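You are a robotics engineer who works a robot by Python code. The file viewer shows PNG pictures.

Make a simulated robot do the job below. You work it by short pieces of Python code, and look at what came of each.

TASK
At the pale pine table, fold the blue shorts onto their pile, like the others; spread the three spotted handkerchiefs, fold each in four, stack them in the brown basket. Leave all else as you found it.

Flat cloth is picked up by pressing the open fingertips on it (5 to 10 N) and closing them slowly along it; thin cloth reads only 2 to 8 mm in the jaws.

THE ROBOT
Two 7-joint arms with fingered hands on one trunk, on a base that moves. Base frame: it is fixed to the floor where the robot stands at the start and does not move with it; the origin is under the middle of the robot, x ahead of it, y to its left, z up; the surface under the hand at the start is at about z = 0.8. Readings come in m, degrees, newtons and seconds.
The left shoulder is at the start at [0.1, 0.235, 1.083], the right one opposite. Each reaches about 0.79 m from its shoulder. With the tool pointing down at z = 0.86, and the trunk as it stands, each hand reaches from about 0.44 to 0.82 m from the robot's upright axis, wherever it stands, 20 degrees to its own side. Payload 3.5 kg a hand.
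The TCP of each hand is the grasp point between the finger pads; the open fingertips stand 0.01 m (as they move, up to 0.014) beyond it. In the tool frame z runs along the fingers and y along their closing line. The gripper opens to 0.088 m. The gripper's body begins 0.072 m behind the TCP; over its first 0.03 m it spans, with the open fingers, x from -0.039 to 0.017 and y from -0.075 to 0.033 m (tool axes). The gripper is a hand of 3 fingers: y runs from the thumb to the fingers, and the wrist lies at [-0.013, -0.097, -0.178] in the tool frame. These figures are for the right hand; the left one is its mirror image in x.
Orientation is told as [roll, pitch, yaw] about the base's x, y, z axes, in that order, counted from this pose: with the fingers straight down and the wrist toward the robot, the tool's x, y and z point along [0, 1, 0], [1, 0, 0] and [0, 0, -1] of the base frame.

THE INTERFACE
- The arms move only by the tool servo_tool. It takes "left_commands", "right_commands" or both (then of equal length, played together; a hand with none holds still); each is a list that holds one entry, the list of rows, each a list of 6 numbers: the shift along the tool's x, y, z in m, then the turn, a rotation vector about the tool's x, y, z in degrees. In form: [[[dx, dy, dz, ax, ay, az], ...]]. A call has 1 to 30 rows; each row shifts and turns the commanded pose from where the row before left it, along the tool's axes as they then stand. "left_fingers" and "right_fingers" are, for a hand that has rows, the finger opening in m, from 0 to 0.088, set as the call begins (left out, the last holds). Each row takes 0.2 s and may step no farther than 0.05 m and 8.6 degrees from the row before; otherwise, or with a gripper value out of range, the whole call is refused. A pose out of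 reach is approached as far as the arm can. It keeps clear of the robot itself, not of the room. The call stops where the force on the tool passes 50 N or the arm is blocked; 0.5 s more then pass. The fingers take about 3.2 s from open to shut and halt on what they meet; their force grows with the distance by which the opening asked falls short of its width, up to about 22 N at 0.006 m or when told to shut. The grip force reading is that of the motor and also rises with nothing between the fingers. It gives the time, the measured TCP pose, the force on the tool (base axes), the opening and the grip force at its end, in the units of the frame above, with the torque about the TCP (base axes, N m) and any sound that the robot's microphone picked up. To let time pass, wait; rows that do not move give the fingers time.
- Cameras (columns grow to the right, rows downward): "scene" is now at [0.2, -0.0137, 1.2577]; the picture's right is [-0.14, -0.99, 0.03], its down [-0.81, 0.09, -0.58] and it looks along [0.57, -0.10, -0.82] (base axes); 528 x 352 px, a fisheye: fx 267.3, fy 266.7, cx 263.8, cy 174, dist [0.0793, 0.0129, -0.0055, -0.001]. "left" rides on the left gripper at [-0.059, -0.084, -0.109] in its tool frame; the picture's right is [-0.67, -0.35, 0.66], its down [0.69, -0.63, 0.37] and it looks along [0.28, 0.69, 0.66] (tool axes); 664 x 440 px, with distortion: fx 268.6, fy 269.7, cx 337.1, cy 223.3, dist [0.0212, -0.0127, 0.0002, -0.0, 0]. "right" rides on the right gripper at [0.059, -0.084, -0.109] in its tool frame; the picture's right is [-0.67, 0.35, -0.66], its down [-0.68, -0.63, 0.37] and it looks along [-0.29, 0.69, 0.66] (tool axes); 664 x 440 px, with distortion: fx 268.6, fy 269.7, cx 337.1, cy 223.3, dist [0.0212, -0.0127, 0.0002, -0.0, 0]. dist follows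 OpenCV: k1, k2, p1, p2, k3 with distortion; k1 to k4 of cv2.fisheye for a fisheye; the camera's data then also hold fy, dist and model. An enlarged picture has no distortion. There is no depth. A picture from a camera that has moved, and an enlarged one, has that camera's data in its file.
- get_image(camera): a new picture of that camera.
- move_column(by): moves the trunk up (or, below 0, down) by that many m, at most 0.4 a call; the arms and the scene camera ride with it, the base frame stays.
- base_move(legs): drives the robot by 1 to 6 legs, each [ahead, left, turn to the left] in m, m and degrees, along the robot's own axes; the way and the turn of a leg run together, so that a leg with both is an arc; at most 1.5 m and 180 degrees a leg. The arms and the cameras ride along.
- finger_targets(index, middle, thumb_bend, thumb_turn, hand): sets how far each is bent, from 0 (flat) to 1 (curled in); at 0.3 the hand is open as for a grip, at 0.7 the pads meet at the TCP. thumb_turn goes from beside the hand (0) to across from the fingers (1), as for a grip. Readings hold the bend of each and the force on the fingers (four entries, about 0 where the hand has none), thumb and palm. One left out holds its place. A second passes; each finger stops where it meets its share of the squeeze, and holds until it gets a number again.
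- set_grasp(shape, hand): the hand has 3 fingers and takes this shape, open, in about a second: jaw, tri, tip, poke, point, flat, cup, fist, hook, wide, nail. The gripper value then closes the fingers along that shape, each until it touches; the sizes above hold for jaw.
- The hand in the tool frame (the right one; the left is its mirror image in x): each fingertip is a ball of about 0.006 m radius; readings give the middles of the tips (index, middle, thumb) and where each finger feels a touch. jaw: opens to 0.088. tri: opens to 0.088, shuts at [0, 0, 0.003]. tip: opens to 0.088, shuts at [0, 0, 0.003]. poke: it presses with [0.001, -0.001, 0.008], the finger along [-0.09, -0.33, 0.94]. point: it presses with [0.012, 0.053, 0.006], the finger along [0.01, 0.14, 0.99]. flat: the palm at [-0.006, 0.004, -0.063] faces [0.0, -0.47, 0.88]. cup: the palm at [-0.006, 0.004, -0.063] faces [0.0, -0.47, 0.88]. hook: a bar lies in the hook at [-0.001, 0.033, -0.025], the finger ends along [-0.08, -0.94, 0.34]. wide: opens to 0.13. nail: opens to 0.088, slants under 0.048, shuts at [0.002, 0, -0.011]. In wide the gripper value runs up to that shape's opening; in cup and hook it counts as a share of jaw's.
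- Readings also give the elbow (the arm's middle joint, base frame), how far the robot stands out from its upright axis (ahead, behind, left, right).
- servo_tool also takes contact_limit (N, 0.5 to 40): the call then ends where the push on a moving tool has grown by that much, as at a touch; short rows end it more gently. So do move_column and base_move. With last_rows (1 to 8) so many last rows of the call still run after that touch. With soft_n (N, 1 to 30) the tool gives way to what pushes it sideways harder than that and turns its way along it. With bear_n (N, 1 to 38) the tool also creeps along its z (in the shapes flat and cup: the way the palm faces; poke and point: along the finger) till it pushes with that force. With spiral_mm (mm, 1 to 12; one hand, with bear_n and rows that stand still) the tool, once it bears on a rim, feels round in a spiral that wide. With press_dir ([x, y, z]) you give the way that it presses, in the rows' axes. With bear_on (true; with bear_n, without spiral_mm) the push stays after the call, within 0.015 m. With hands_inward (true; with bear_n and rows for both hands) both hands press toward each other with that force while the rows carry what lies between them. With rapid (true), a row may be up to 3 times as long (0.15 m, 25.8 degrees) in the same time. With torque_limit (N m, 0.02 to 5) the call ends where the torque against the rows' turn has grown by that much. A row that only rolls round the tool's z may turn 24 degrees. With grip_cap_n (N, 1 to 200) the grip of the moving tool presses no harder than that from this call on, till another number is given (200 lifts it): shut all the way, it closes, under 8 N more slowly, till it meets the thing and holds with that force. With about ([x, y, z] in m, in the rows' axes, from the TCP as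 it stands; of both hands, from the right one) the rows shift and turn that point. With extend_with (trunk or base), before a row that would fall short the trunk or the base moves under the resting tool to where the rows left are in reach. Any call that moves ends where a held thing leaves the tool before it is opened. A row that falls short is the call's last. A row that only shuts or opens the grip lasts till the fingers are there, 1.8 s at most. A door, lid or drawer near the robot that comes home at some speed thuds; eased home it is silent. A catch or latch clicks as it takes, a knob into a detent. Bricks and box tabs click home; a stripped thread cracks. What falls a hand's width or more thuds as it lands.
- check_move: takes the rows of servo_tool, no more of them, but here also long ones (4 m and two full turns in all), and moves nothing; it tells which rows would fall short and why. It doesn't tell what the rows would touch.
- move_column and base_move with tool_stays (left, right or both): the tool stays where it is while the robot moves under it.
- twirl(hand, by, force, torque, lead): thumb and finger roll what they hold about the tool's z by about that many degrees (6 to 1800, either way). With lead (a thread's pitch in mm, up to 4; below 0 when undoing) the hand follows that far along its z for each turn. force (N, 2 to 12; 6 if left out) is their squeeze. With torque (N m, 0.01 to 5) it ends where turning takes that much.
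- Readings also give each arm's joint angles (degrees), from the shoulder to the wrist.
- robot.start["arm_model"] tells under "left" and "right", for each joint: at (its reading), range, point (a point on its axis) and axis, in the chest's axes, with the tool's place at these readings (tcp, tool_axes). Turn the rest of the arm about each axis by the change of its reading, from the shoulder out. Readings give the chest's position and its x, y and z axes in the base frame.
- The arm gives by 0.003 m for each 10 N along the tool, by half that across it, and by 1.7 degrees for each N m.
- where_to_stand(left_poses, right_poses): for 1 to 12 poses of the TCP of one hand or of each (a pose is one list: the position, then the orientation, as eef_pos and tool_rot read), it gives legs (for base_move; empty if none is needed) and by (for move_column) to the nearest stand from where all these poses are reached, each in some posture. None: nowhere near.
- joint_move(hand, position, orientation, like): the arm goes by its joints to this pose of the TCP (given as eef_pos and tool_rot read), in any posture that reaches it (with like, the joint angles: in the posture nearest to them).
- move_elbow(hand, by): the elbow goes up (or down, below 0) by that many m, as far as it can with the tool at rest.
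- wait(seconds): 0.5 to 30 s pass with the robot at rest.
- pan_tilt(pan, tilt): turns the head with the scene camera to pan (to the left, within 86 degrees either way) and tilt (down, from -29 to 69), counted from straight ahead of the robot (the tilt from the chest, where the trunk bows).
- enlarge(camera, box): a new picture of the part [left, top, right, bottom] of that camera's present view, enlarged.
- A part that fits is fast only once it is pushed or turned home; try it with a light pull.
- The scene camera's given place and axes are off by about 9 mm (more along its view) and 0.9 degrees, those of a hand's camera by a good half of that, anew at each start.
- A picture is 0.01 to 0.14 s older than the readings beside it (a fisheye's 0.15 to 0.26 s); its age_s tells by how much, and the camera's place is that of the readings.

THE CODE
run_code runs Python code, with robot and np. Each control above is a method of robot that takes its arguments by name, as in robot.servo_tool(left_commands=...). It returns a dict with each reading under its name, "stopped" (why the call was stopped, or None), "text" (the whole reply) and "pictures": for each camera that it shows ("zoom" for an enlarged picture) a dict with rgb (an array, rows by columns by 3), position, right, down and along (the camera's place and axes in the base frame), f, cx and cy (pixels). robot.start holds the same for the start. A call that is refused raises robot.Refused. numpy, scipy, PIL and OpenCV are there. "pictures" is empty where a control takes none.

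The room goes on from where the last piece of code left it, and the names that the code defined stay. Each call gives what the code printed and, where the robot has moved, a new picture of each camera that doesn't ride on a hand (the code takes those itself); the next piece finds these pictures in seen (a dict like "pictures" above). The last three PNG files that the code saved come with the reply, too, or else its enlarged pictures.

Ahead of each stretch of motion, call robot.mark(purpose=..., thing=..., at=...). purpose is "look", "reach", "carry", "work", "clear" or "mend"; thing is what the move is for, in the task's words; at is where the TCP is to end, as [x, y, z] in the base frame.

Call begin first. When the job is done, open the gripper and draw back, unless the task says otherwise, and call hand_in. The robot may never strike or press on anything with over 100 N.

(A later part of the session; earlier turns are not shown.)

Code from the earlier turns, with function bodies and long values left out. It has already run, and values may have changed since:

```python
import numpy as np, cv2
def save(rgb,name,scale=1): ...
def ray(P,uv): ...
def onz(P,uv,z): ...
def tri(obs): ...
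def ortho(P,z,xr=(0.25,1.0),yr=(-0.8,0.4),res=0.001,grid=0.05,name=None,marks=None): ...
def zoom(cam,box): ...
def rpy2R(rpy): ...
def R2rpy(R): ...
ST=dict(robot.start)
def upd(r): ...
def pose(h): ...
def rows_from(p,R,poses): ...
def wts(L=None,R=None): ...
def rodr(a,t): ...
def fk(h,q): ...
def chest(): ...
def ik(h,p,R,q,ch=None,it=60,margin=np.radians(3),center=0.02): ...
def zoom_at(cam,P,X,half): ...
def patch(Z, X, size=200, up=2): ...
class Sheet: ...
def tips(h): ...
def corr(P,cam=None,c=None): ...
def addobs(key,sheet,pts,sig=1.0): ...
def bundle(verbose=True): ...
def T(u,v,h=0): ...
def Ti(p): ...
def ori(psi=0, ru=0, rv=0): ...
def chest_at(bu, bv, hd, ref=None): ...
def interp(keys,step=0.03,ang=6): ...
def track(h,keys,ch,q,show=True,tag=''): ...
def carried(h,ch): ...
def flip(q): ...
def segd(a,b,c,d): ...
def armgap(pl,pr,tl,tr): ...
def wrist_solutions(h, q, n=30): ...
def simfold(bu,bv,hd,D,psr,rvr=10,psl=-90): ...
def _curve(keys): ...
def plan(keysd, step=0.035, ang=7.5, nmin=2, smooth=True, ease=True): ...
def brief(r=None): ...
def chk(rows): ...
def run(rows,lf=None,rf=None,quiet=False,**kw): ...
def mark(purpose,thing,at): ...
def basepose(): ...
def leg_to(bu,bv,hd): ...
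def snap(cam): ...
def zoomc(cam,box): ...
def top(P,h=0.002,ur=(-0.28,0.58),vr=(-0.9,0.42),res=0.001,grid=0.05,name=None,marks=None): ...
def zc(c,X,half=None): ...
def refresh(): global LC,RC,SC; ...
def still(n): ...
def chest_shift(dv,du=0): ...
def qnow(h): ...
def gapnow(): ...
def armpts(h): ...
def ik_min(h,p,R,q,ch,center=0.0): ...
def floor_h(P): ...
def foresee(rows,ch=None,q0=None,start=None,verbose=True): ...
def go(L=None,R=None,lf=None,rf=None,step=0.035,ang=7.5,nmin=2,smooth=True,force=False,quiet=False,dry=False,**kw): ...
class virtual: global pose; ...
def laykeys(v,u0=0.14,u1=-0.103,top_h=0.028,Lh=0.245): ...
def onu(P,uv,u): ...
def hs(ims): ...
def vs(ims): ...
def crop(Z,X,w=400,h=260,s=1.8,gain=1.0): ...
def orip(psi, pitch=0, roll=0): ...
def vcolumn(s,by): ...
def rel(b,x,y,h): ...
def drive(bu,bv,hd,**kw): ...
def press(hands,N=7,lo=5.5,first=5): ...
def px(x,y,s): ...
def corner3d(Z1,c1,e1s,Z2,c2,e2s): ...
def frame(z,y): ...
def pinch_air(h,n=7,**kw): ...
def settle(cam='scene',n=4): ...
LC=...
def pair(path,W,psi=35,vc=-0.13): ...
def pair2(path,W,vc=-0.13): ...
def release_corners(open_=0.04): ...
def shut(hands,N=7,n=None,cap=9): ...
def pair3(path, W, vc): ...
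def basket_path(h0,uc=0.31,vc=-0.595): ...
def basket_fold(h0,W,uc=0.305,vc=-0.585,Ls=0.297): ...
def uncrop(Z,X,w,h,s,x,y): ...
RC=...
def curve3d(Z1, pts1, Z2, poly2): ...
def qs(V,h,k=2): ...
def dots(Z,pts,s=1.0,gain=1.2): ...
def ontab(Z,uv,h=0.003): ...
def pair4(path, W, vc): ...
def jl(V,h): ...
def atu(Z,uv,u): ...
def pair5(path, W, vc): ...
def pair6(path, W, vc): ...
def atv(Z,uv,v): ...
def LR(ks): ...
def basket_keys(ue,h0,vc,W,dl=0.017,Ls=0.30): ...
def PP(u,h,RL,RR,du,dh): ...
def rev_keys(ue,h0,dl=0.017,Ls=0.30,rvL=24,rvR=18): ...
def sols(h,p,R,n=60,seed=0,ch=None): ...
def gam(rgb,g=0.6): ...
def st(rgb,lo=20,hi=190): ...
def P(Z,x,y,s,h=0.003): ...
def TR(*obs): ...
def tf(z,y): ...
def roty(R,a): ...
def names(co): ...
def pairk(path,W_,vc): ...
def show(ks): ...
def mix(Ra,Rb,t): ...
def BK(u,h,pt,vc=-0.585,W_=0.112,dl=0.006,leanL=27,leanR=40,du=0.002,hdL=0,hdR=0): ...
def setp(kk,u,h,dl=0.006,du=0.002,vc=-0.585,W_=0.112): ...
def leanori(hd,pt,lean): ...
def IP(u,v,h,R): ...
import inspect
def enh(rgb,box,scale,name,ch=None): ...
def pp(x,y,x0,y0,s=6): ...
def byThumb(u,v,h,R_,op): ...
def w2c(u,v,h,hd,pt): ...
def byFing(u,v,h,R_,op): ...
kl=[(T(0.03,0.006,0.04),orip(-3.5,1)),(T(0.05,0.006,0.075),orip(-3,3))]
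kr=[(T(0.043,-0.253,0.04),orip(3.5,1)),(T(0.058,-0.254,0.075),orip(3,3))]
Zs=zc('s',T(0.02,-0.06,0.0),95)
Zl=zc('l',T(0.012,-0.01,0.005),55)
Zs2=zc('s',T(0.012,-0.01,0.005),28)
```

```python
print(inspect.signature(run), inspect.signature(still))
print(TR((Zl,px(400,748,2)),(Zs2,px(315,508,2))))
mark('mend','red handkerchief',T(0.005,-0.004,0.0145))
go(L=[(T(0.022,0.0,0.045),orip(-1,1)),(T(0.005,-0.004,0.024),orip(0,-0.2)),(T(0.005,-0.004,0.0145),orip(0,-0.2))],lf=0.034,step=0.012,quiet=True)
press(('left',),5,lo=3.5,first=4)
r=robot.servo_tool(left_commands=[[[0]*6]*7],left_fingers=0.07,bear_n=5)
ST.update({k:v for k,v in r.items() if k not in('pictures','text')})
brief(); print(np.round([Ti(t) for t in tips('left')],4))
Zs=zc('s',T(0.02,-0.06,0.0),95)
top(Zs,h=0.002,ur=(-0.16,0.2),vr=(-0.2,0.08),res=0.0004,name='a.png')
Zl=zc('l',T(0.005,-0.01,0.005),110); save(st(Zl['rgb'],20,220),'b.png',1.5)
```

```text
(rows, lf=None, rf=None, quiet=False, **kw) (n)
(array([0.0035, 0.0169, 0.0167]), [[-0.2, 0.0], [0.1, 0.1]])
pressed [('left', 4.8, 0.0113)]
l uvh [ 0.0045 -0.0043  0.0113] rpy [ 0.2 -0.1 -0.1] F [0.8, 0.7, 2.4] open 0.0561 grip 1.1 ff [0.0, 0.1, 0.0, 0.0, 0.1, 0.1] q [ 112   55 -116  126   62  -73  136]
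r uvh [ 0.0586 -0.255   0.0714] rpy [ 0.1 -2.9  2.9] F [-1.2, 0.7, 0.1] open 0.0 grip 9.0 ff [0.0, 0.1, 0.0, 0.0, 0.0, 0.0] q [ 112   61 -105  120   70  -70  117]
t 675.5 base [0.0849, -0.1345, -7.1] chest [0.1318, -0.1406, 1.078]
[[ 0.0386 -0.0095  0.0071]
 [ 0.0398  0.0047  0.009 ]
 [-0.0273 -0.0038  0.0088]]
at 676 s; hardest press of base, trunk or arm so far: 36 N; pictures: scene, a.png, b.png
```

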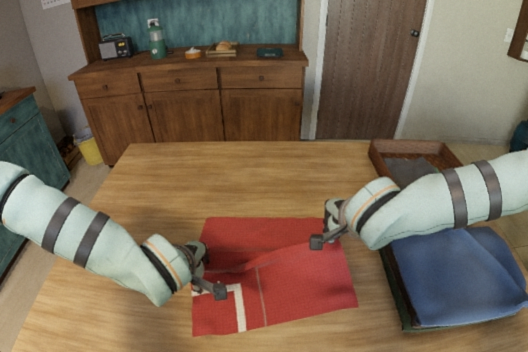

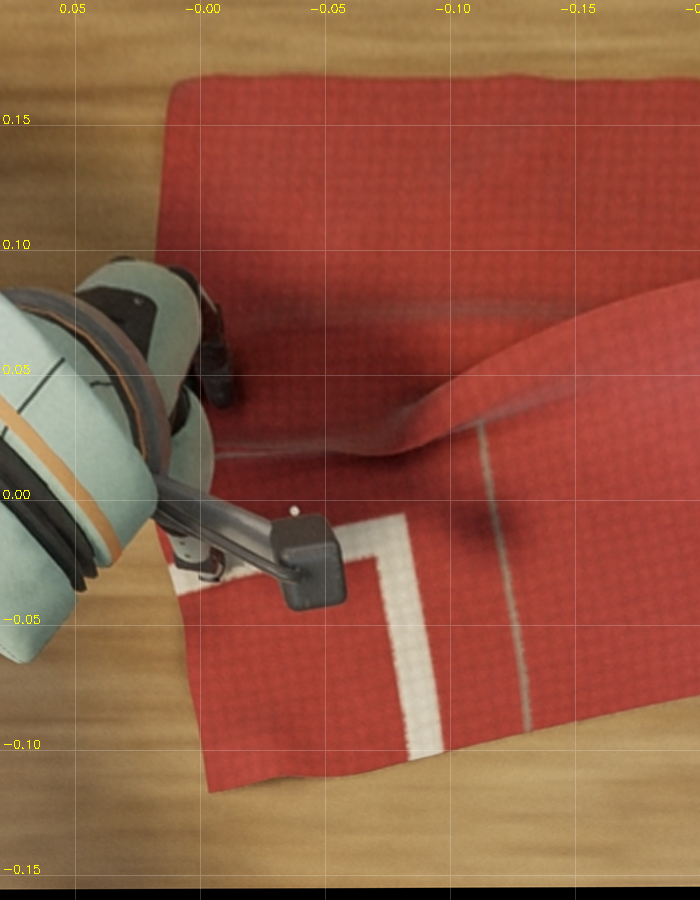

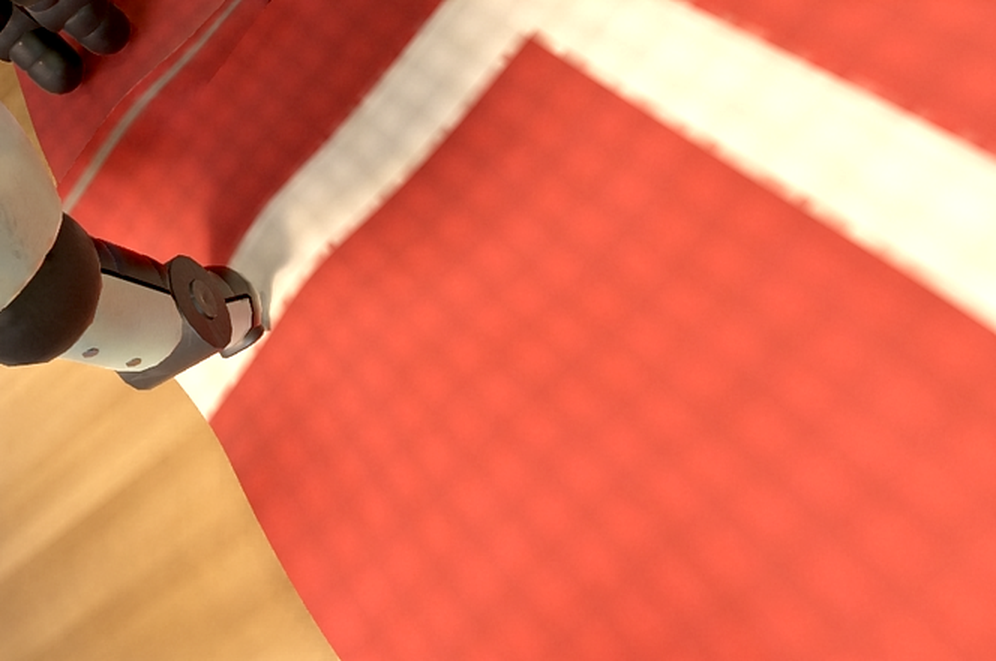

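```python
refresh()
Zs=zc('s',T(0.02,-0.06,0.0),95)
top(Zs,h=0.002,ur=(-0.16,0.2),vr=(-0.2,0.08),res=0.0004,name='a.png')
top(LC,h=0.002,ur=(-0.06,0.1),vr=(-0.1,0.04),res=0.0002,grid=0.02,name='b.png')
```

```text
at 676 s; hardest press of base, trunk or arm so far: 36 N; pictures: a.png, b.png
```

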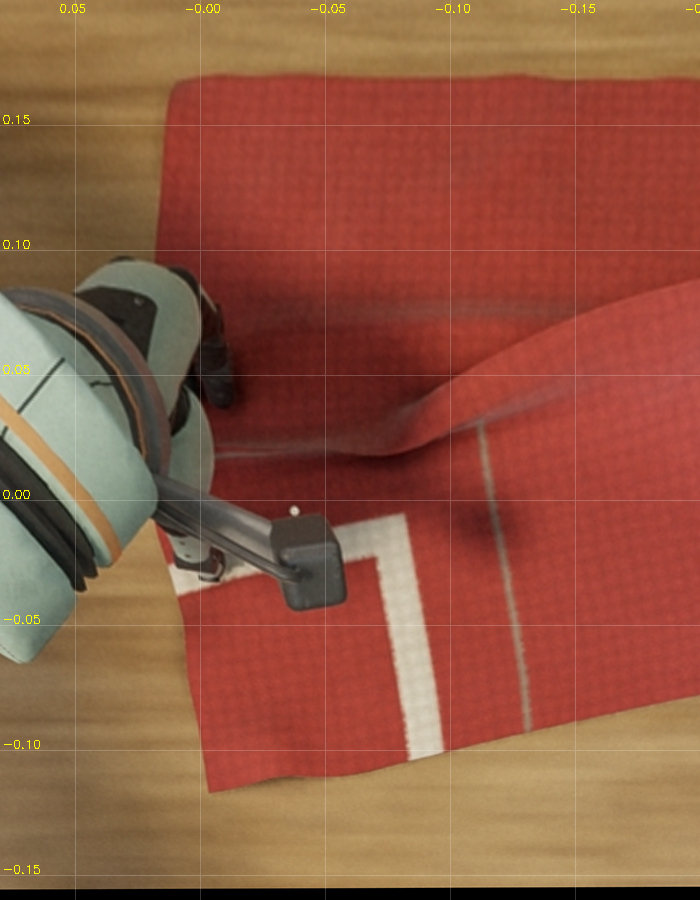

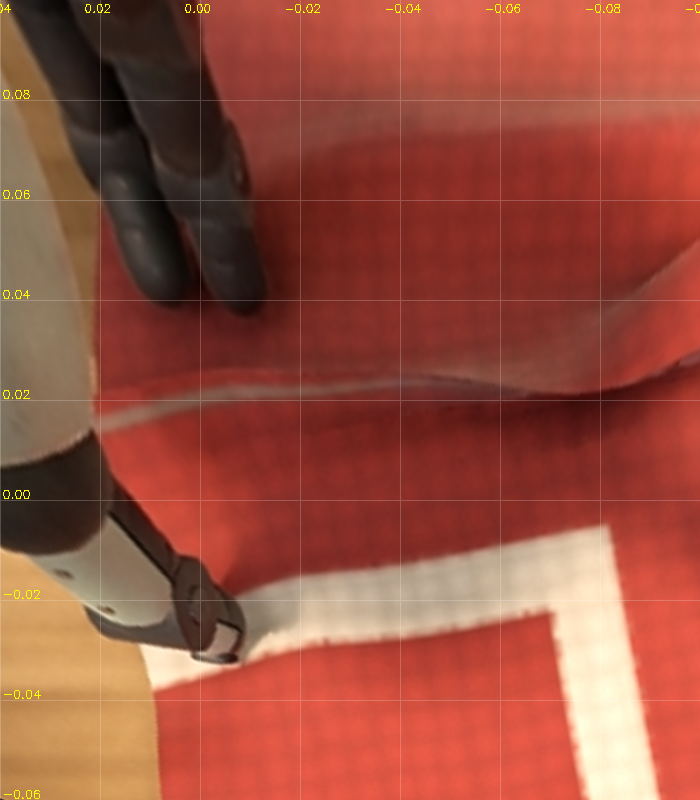

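```python
mark('mend','red handkerchief',T(0.022,-0.006,0.0145))
go(L=[(T(0.008,-0.0045,0.026),orip(0,0))],nmin=1,lf=0.056,quiet=True)
go(L=[(T(0.021,-0.006,0.026),orip(0,0.2)),(T(0.022,-0.006,0.0145),orip(0,0.2))],lf=0.044,nmin=2,quiet=True)
press(('left',),7)
print(np.round([Ti(t) for t in tips('left')],4))
shut(('left',),7,cap=9)
Zl=zc('l',T(0.022,-0.006,0.015),80); save(st(Zl['rgb'],10,220),'b.png',1.5)
Zs=zc('s',T(0.02,-0.06,0.0),95)
top(Zs,h=0.002,ur=(-0.16,0.2),vr=(-0.2,0.08),res=0.0004,name='a.png')
```

```text
pressed [('left', 7.9, 0.0112)]
[[ 0.0506 -0.0114  0.008 ]
 [ 0.0494  0.0014  0.0079]
 [-0.0065 -0.0069  0.0076]]
left grip 9.1 F [1.2, 0.1, 6.9] tip gap 0.0109 [0.012  0.0156] [[-0.0069, 0.0003, 0.0027], [0.0096, 0.0011, 0.0044], [-0.001, -0.0102, 0.003]] None
at 682 s; hardest press of base, trunk or arm so far: 36 N; pictures: scene, b.png, a.png
```

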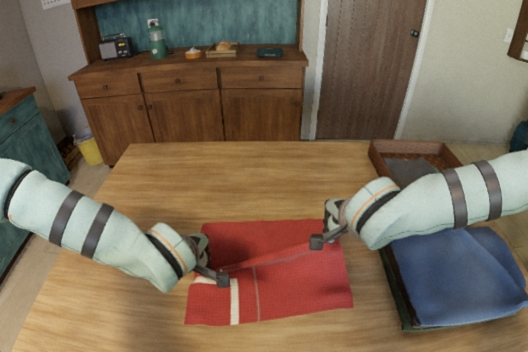

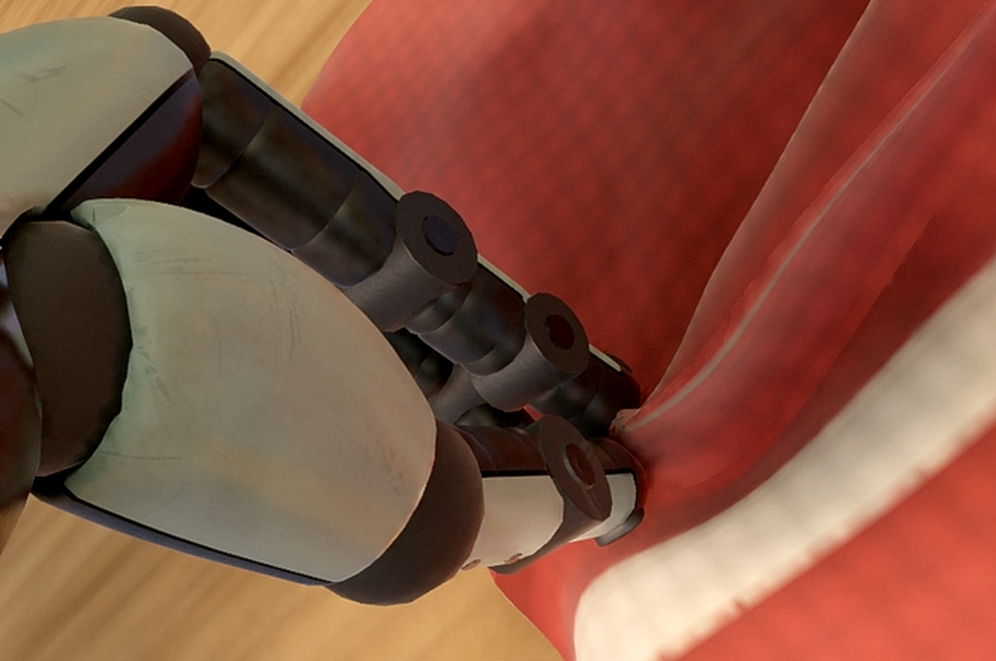

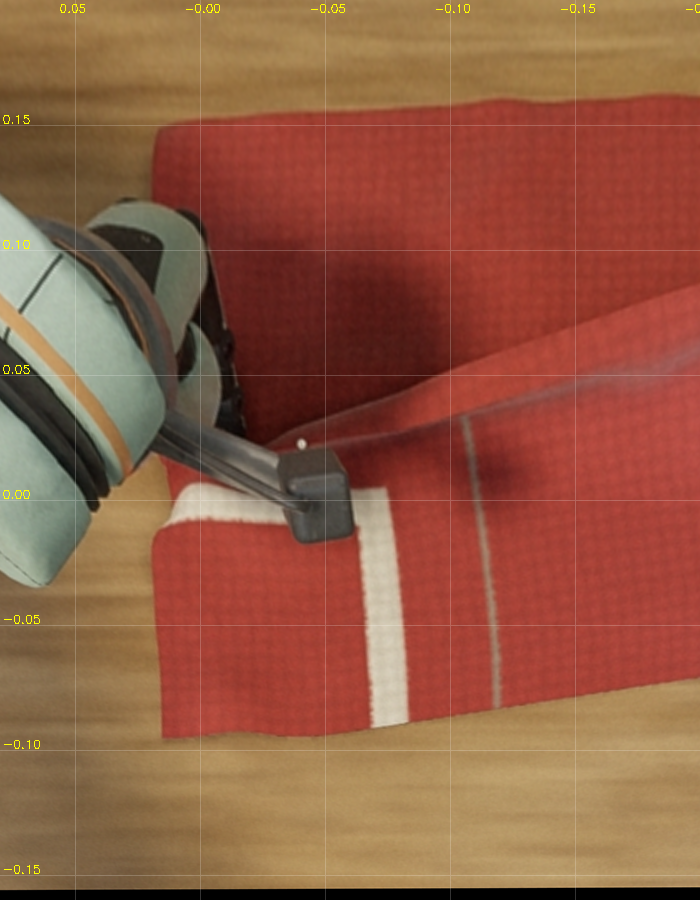

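```python
kl=[(T(0.045,-0.002,0.05),orip(-1,2)),(T(0.078,0.003,0.095),orip(-2,4)),(T(0.12,0.005,0.155),orip(-1.5,8)),(T(0.185,0.005,0.166),orip(0,12))]
kr=[(T(0.066,-0.255,0.085),orip(3,3.5)),(T(0.082,-0.255,0.11),orip(2.5,5)),(T(0.12,-0.255,0.167),orip(1.5,8)),(T(0.185,-0.255,0.178),orip(0,12))]
mark('work','red handkerchief',kl[-1][0])
go(L=kl,R=kr,step=0.022)
for h_ in ('left','right'):
    t_=tips(h_); print(h_,np.linalg.norm(t_[:2]-t_[2],axis=1))
refresh()
Zs=zc('s',T(0.185,-0.125,0.09),95); save(st(Zs['rgb'],5,190),'a.png',2)
save(st(LC['rgb'],5,200),'b.png',1.5); save(st(RC['rgb'],5,200),'c.png',1.5)
```

```text
l uvh [0.1842 0.0057 0.164 ] rpy [ -0.  -12.    0.4] F [-0.9, 0.4, 1.1] open 0.0 grip 9.2 ff [0.0, 0.0, 0.0, 0.0, 0.0, 0.0] q [ 121   56 -108   95   76  -59  100]
r uvh [ 0.1853 -0.2544  0.1778] rpy [  0.4 -12.1   0.1] F [-1.7, 0.9, 0.3] open 0.0 grip 8.9 ff [0.0, 0.1, 0.0, 0.0, 0.0, 0.0] q [117  56 -99  94  78 -65  97]
t 686.4 base [0.0849, -0.1345, -7.1] chest [0.1319, -0.1404, 1.0798]
   left joints allow a turn about the tool's z of : [30.0, -100.0]
   right joints allow a turn about the tool's z of : [100.0, -110.0]
   hardest press of base, trunk or arm so far : 36 N
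   stops so far : 2
left [0.012  0.0156]
right [0.0123 0.0135]
at 687 s; hardest press of base, trunk or arm so far: 36 N; pictures: scene, a.png, b.png, c.png
```

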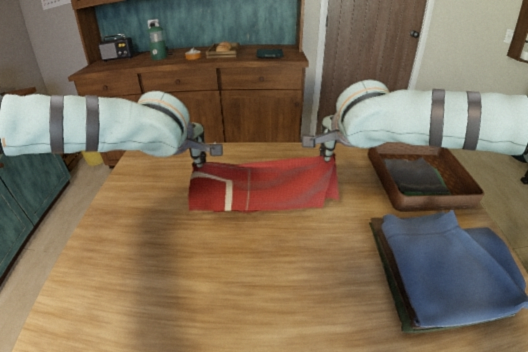

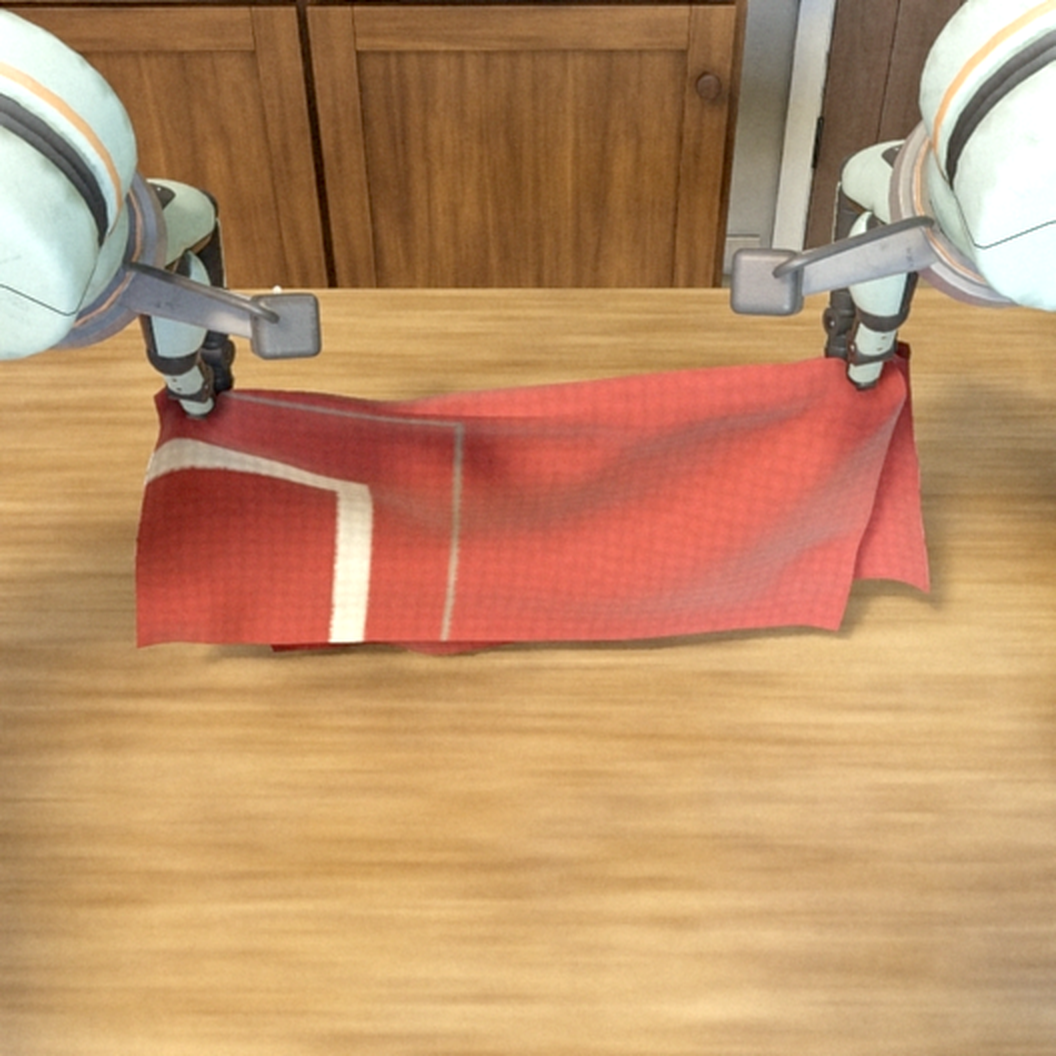

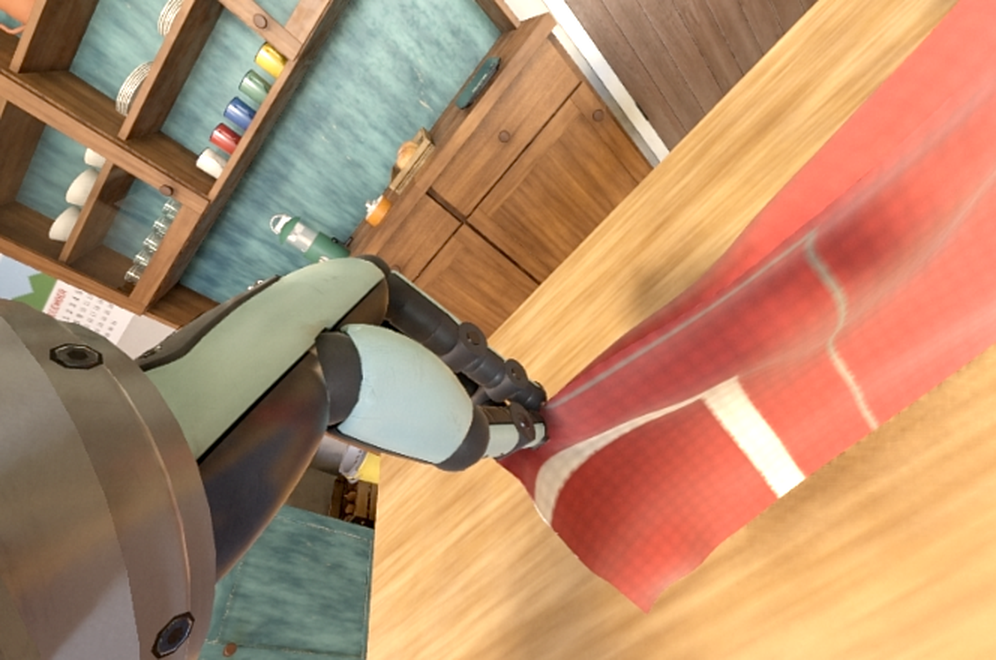

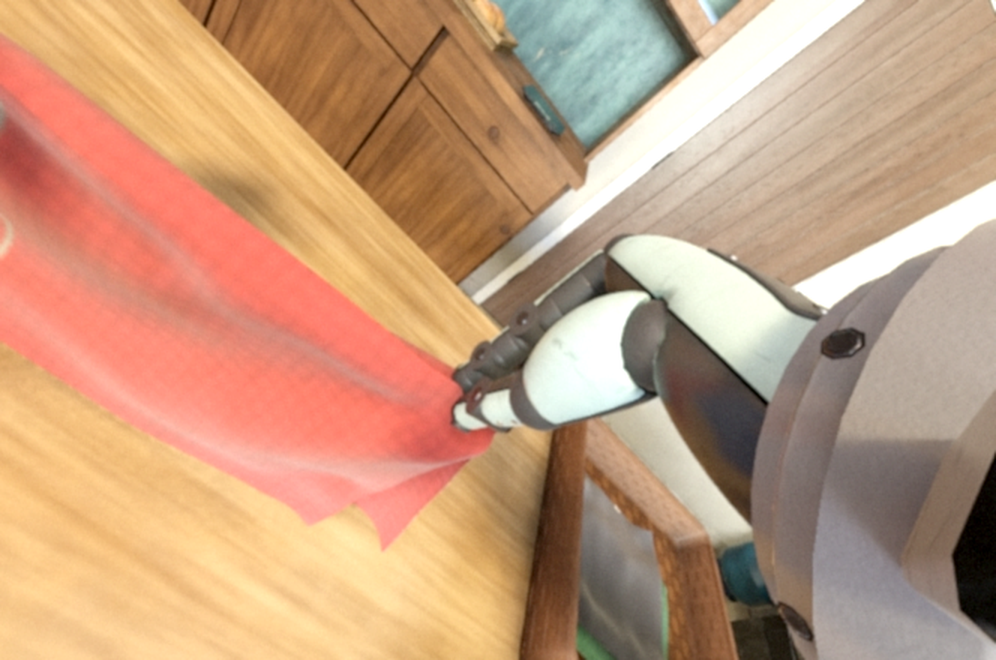

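```python
Zl=zc('l',T(0.18,-0.02,0.06),110); save(st(Zl['rgb'],10,220),'b.png',2)
Zr=zc('r',T(0.18,-0.25,0.06),80); save(st(Zr['rgb'],10,220),'c.png',2)
Zs1=zc('s',T(0.185,-0.02,0.08),48); save(st(Zs1['rgb'],5,170),'a.png',2)
print('near left',TR((Zs,px(137,647,2)),(LC,px(648,610,1.5))))
print('near right',TR((Zs,px(838,630,2)),(RC,px(309,524,1.5))))
print('far right',TR((Zs,px(930,592,2)),(RC,px(383,548,1.5))))
print('stripe foot',TR((Zs,px(444,639,2)),(LC,px(875,429,1.5))))
print('stripe corner',TR((Zs,px(461,427,2)),(LC,px(810,235,1.5))))
for h in (0.0,0.01,0.02,0.03,0.04): print(h,P(Zs,272,652,2,h),P(Zs,445,655,2,h))
```

```text
near left (array([0.1469, 0.0426, 0.049 ]), [[0.6, 0.2], [-0.7, 0.2]])
near right (array([ 0.1821, -0.2653,  0.0229]), [[-1.2, 0.1], [1.0, 0.7]])
far right (array([ 0.1846, -0.304 ,  0.0443]), [[-1.4, 0.5], [1.4, 0.4]])
stripe foot (array([ 0.1631, -0.0865,  0.0367]), [[-0.7, 0.4], [0.4, -1.0]])
stripe corner (array([ 0.1635, -0.0992,  0.1555]), [[0.1, -0.1], [0.1, 0.3]])
0.0 [ 0.1899 -0.0022  0.    ] [ 0.188  -0.0845  0.    ]
0.01 [ 0.1806 -0.0048  0.01  ] [ 0.1787 -0.0855  0.01  ]
0.02 [ 0.1713 -0.0075  0.02  ] [ 0.1694 -0.0864  0.02  ]
0.03 [ 0.162  -0.0102  0.03  ] [ 0.1602 -0.0874  0.03  ]
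0.04 [ 0.1526 -0.0128  0.04  ] [ 0.1509 -0.0884  0.04  ]
at 687 s; hardest press of base, trunk or arm so far: 36 N; pictures: b.png, c.png, a.png
```

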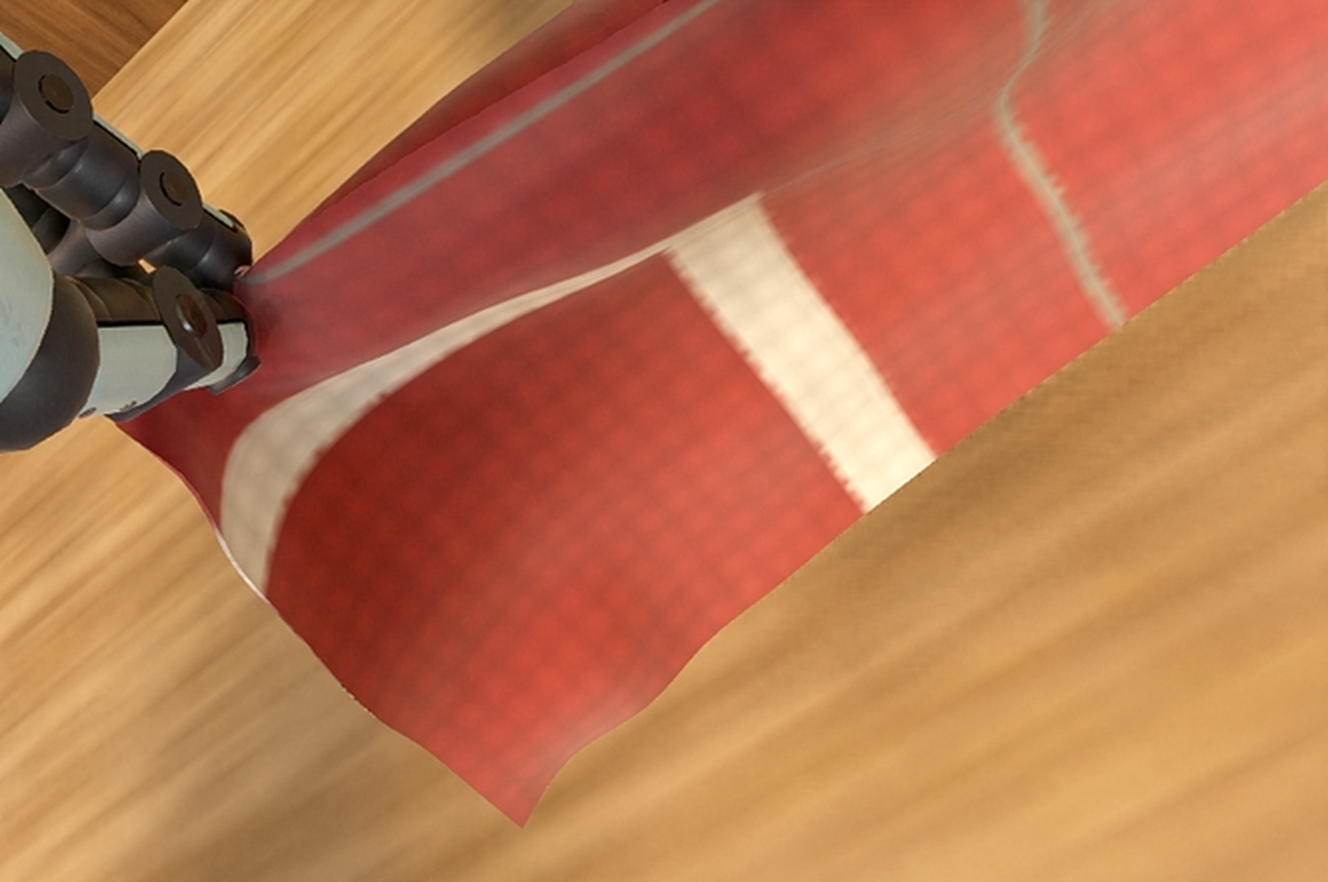

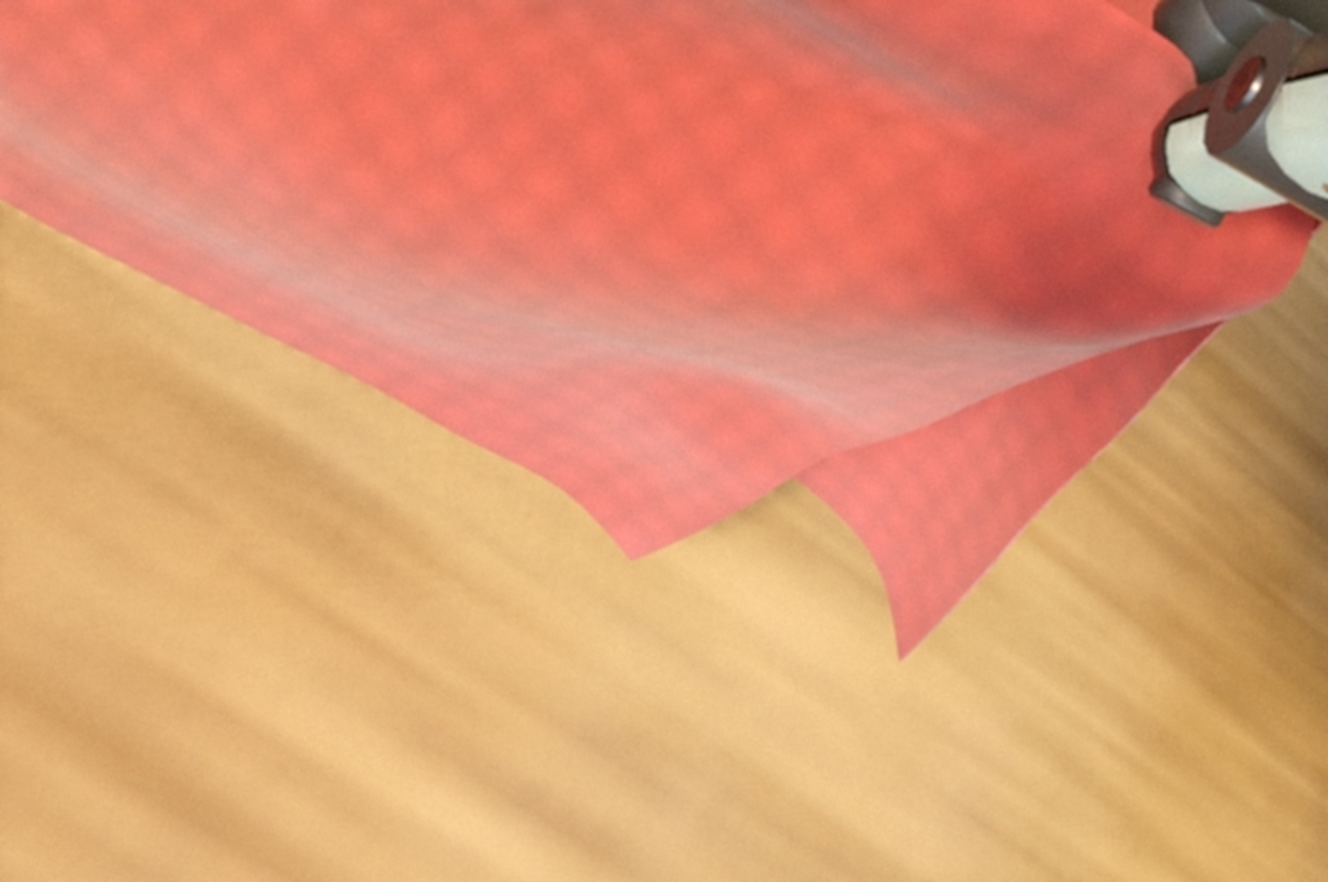

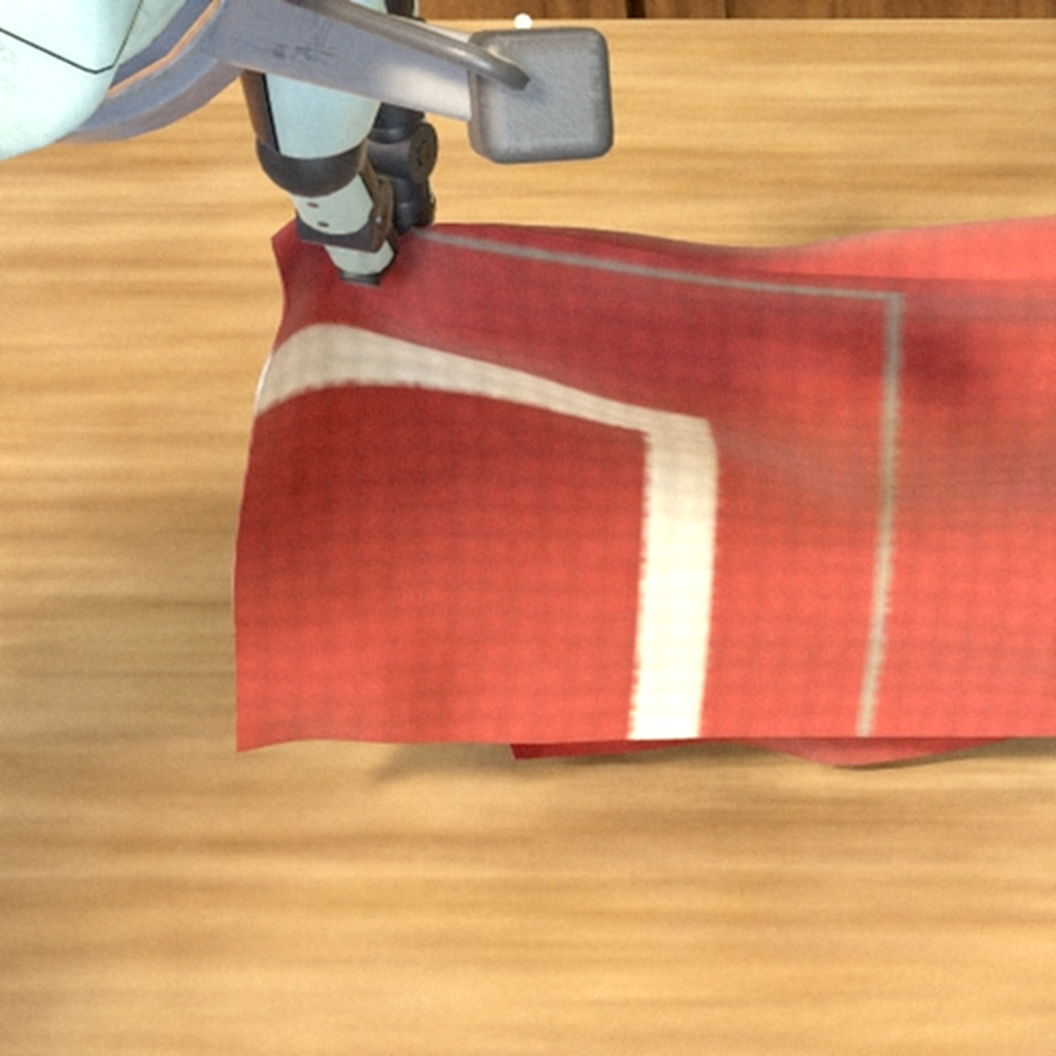

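```python
LPk=[(0.21,0.186,0,14),(0.234,0.18,0,16),(0.192,0.152,0,14),(0.13,0.11,0,13),(0.062,0.055,0,15),(0.027,0.019,0,15)]
RPk=[(0.21,0.182,0,14),(0.232,0.176,0,16),(0.19,0.152,0,14),(0.128,0.112,0,13),(0.06,0.055,0,15),(0.022,0.019,0,15)]
kl=[(T(k[0],0.005,k[1]),orip(k[2],k[3])) for k in LPk]; kr=[(T(k[0],-0.255,k[1]),orip(k[2],k[3])) for k in RPk]
mark('work','red handkerchief',kl[-1][0])
go(L=kl[:5],R=kr[:5],step=0.02)
refresh()
Zs=zc('s',T(0.12,-0.125,0.0),100)
top(Zs,h=0.003,ur=(-0.04,0.28),vr=(-0.35,0.09),res=0.0005,name='a.png')
save(st(LC['rgb'],5,200),'b.png',1.5); save(st(RC['rgb'],5,200),'c.png',1.5)
```

```text
l uvh [0.0613 0.0052 0.0549] rpy [ -0.2 -14.9  -0.1] F [2.3, -1.4, 0.3] open 0.0 grip 9.3 ff [0.0, 0.0, 0.0, 0.1, 0.0, 0.0] q [ 111   59 -112  125   51  -79  138]
r uvh [ 0.0593 -0.2555  0.0553] rpy [ -0.5 -14.8   0.2] F [-0.5, 0.1, 0.3] open 0.0 grip 8.8 ff [0.1, 0.1, 0.1, 0.0, 0.0, 0.1] q [ 106   59 -105  125   54  -84  136]
t 691.4 base [0.0849, -0.1345, -7.1] chest [0.132, -0.1405, 1.078]
   left joints allow a turn about the tool's z of : [350.0, -30.0]
   right joints allow a turn about the tool's z of : [30.0, -350.0]
   hardest press of base, trunk or arm so far : 36 N
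   stops so far : 2
at 691 s; hardest press of base, trunk or arm so far: 36 N; pictures: scene, a.png, b.png, c.png
```

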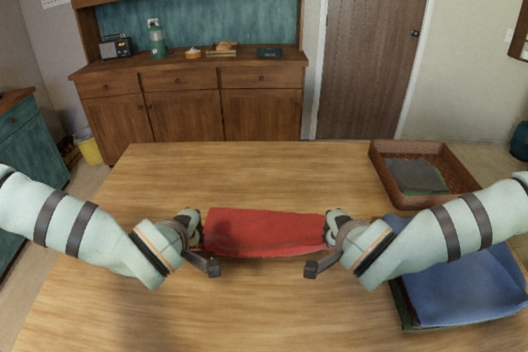

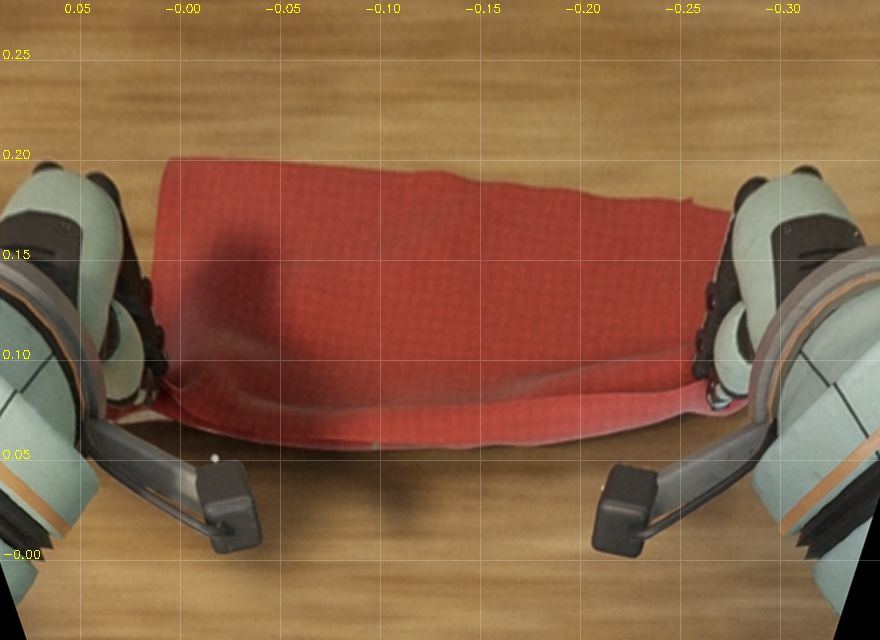

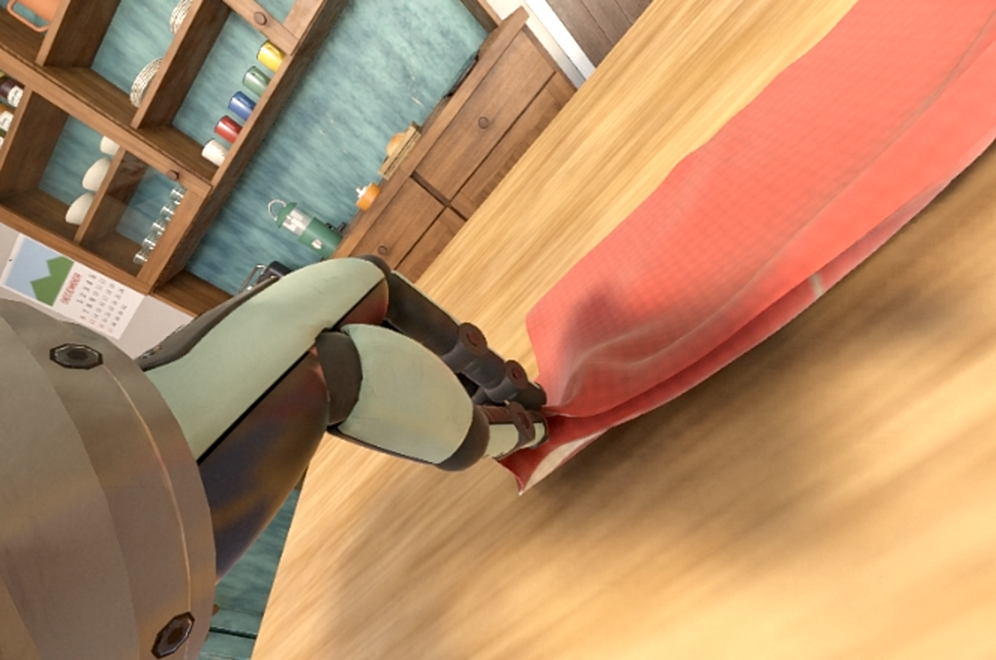

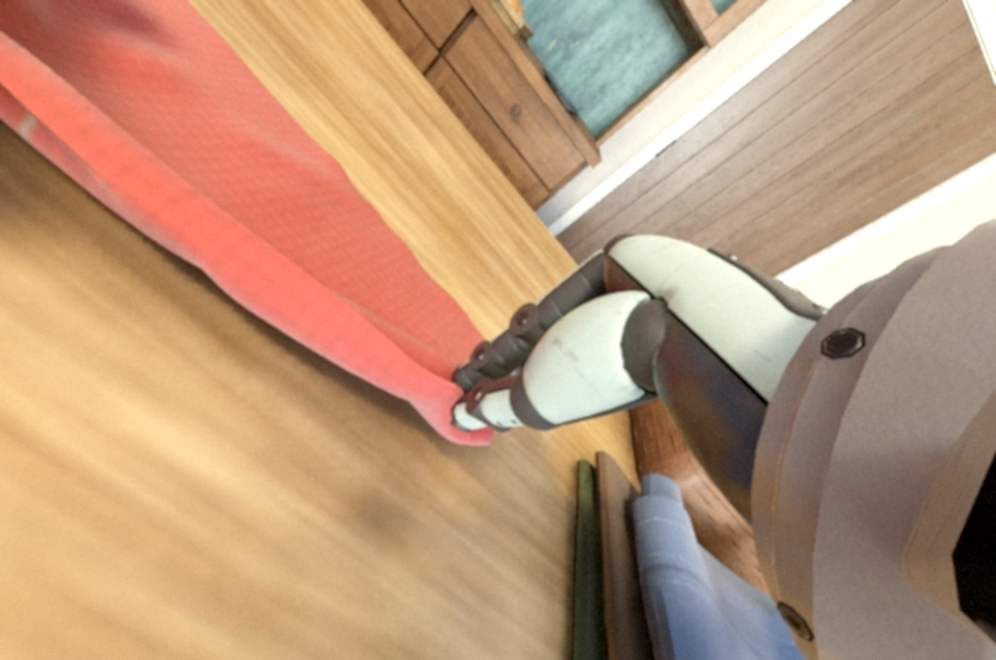

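```python
go(L=kl[5:],R=kr[5:],step=0.015,quiet=True)
mark('clear','red handkerchief',T(0.02,0.012,0.05))
go(L=[(T(0.022,0.006,0.019),orip(0,13))],lf=0.034,nmin=5,quiet=True)
k2=[(T(0.016,0.012,0.045),orip(-6,11)),(T(0.06,0.035,0.08),orip(-40,8)),(T(0.135,0.04,0.07),orip(-80,6))]
mark('mend','red handkerchief',k2[-1][0])
go(L=k2,step=0.028)
refresh()
Zs=zc('s',T(0.10,-0.115,0.0),100)
top(Zs,h=0.003,ur=(-0.04,0.26),vr=(-0.35,0.09),res=0.0005,name='a.png')
save(st(LC['rgb'],5,200),'b.png',1.5); save(st(RC['rgb'],5,200),'c.png',1.5)
```

```text
l uvh [0.1348 0.0404 0.0702] rpy [ -0.1  -5.8 -80.1] F [-0.5, 0.3, 1.2] open 0.0337 grip 0.1 ff [0.0, 0.0, 0.1, 0.0, 0.1, 0.1] q [ 118   51 -134   70   -5   54   68]
r uvh [ 0.022  -0.2549  0.0186] rpy [  0.  -14.8   0.1] F [-0.1, 1.1, 0.8] open 0.0 grip 9.2 ff [0.1, 0.0, 0.0, 0.1, 0.0, 0.0] q [ 100   56 -107  129   48  -91  145]
t 697.5 base [0.0849, -0.1345, -7.1] chest [0.1306, -0.14, 1.0814]
   left joints allow a turn about the tool's z of : [50.0, -50.0]
   hardest press of base, trunk or arm so far : 36 N
   stops so far : 2
at 697 s; hardest press of base, trunk or arm so far: 36 N; pictures: scene, a.png, b.png, c.png
```

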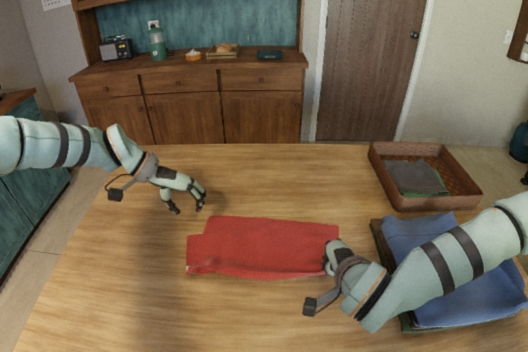

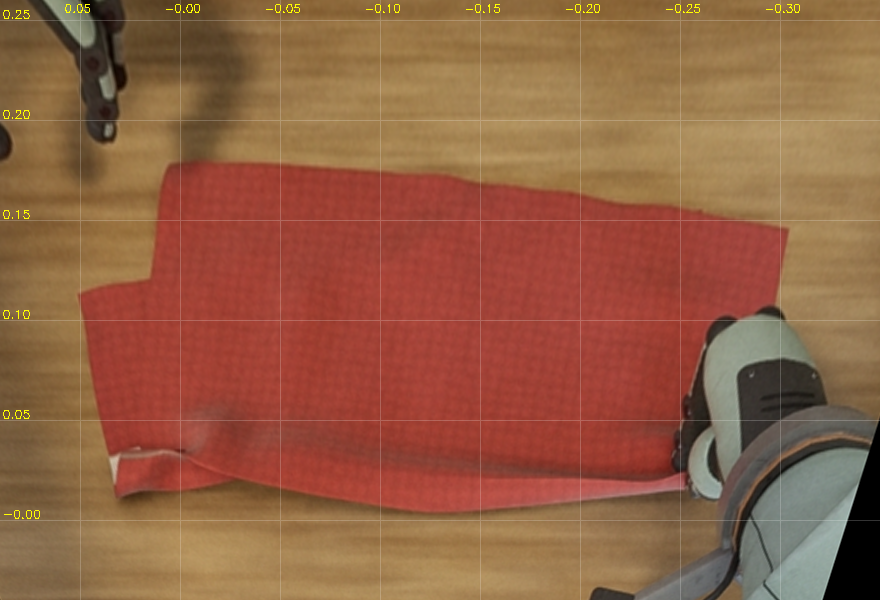

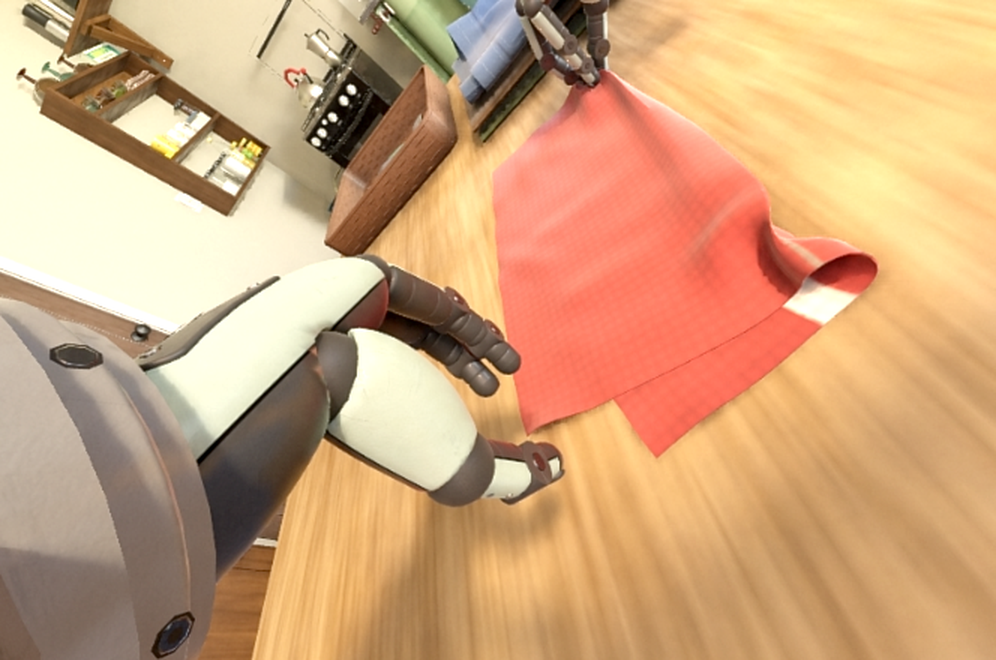

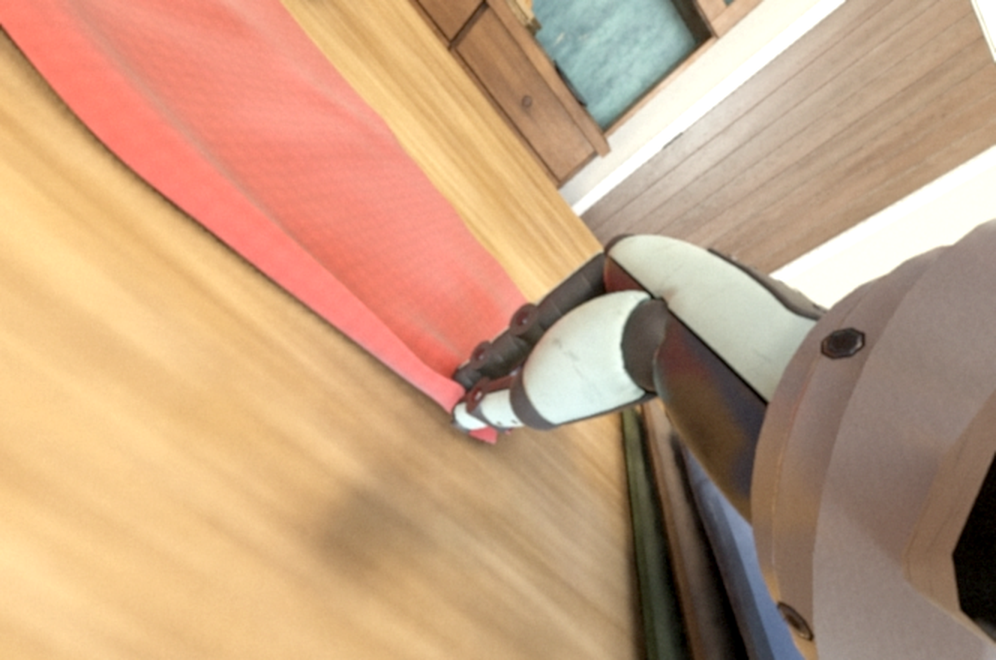

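```python
Zl=zc('l',T(0.03,0.01,0.01),65); save(st(Zl['rgb'],20,230),'a.png',2)
Zl2=zc('l',T(0.165,0.005,0.004),55); save(st(Zl2['rgb'],20,230),'b.png',2)
Zs2=zc('s',T(0.04,-0.005,0.01),32); save(st(Zs2['rgb'],20,170),'c.png',2)
```

```text
at 697 s; hardest press of base, trunk or arm so far: 36 N; pictures: a.png, b.png, c.png
```

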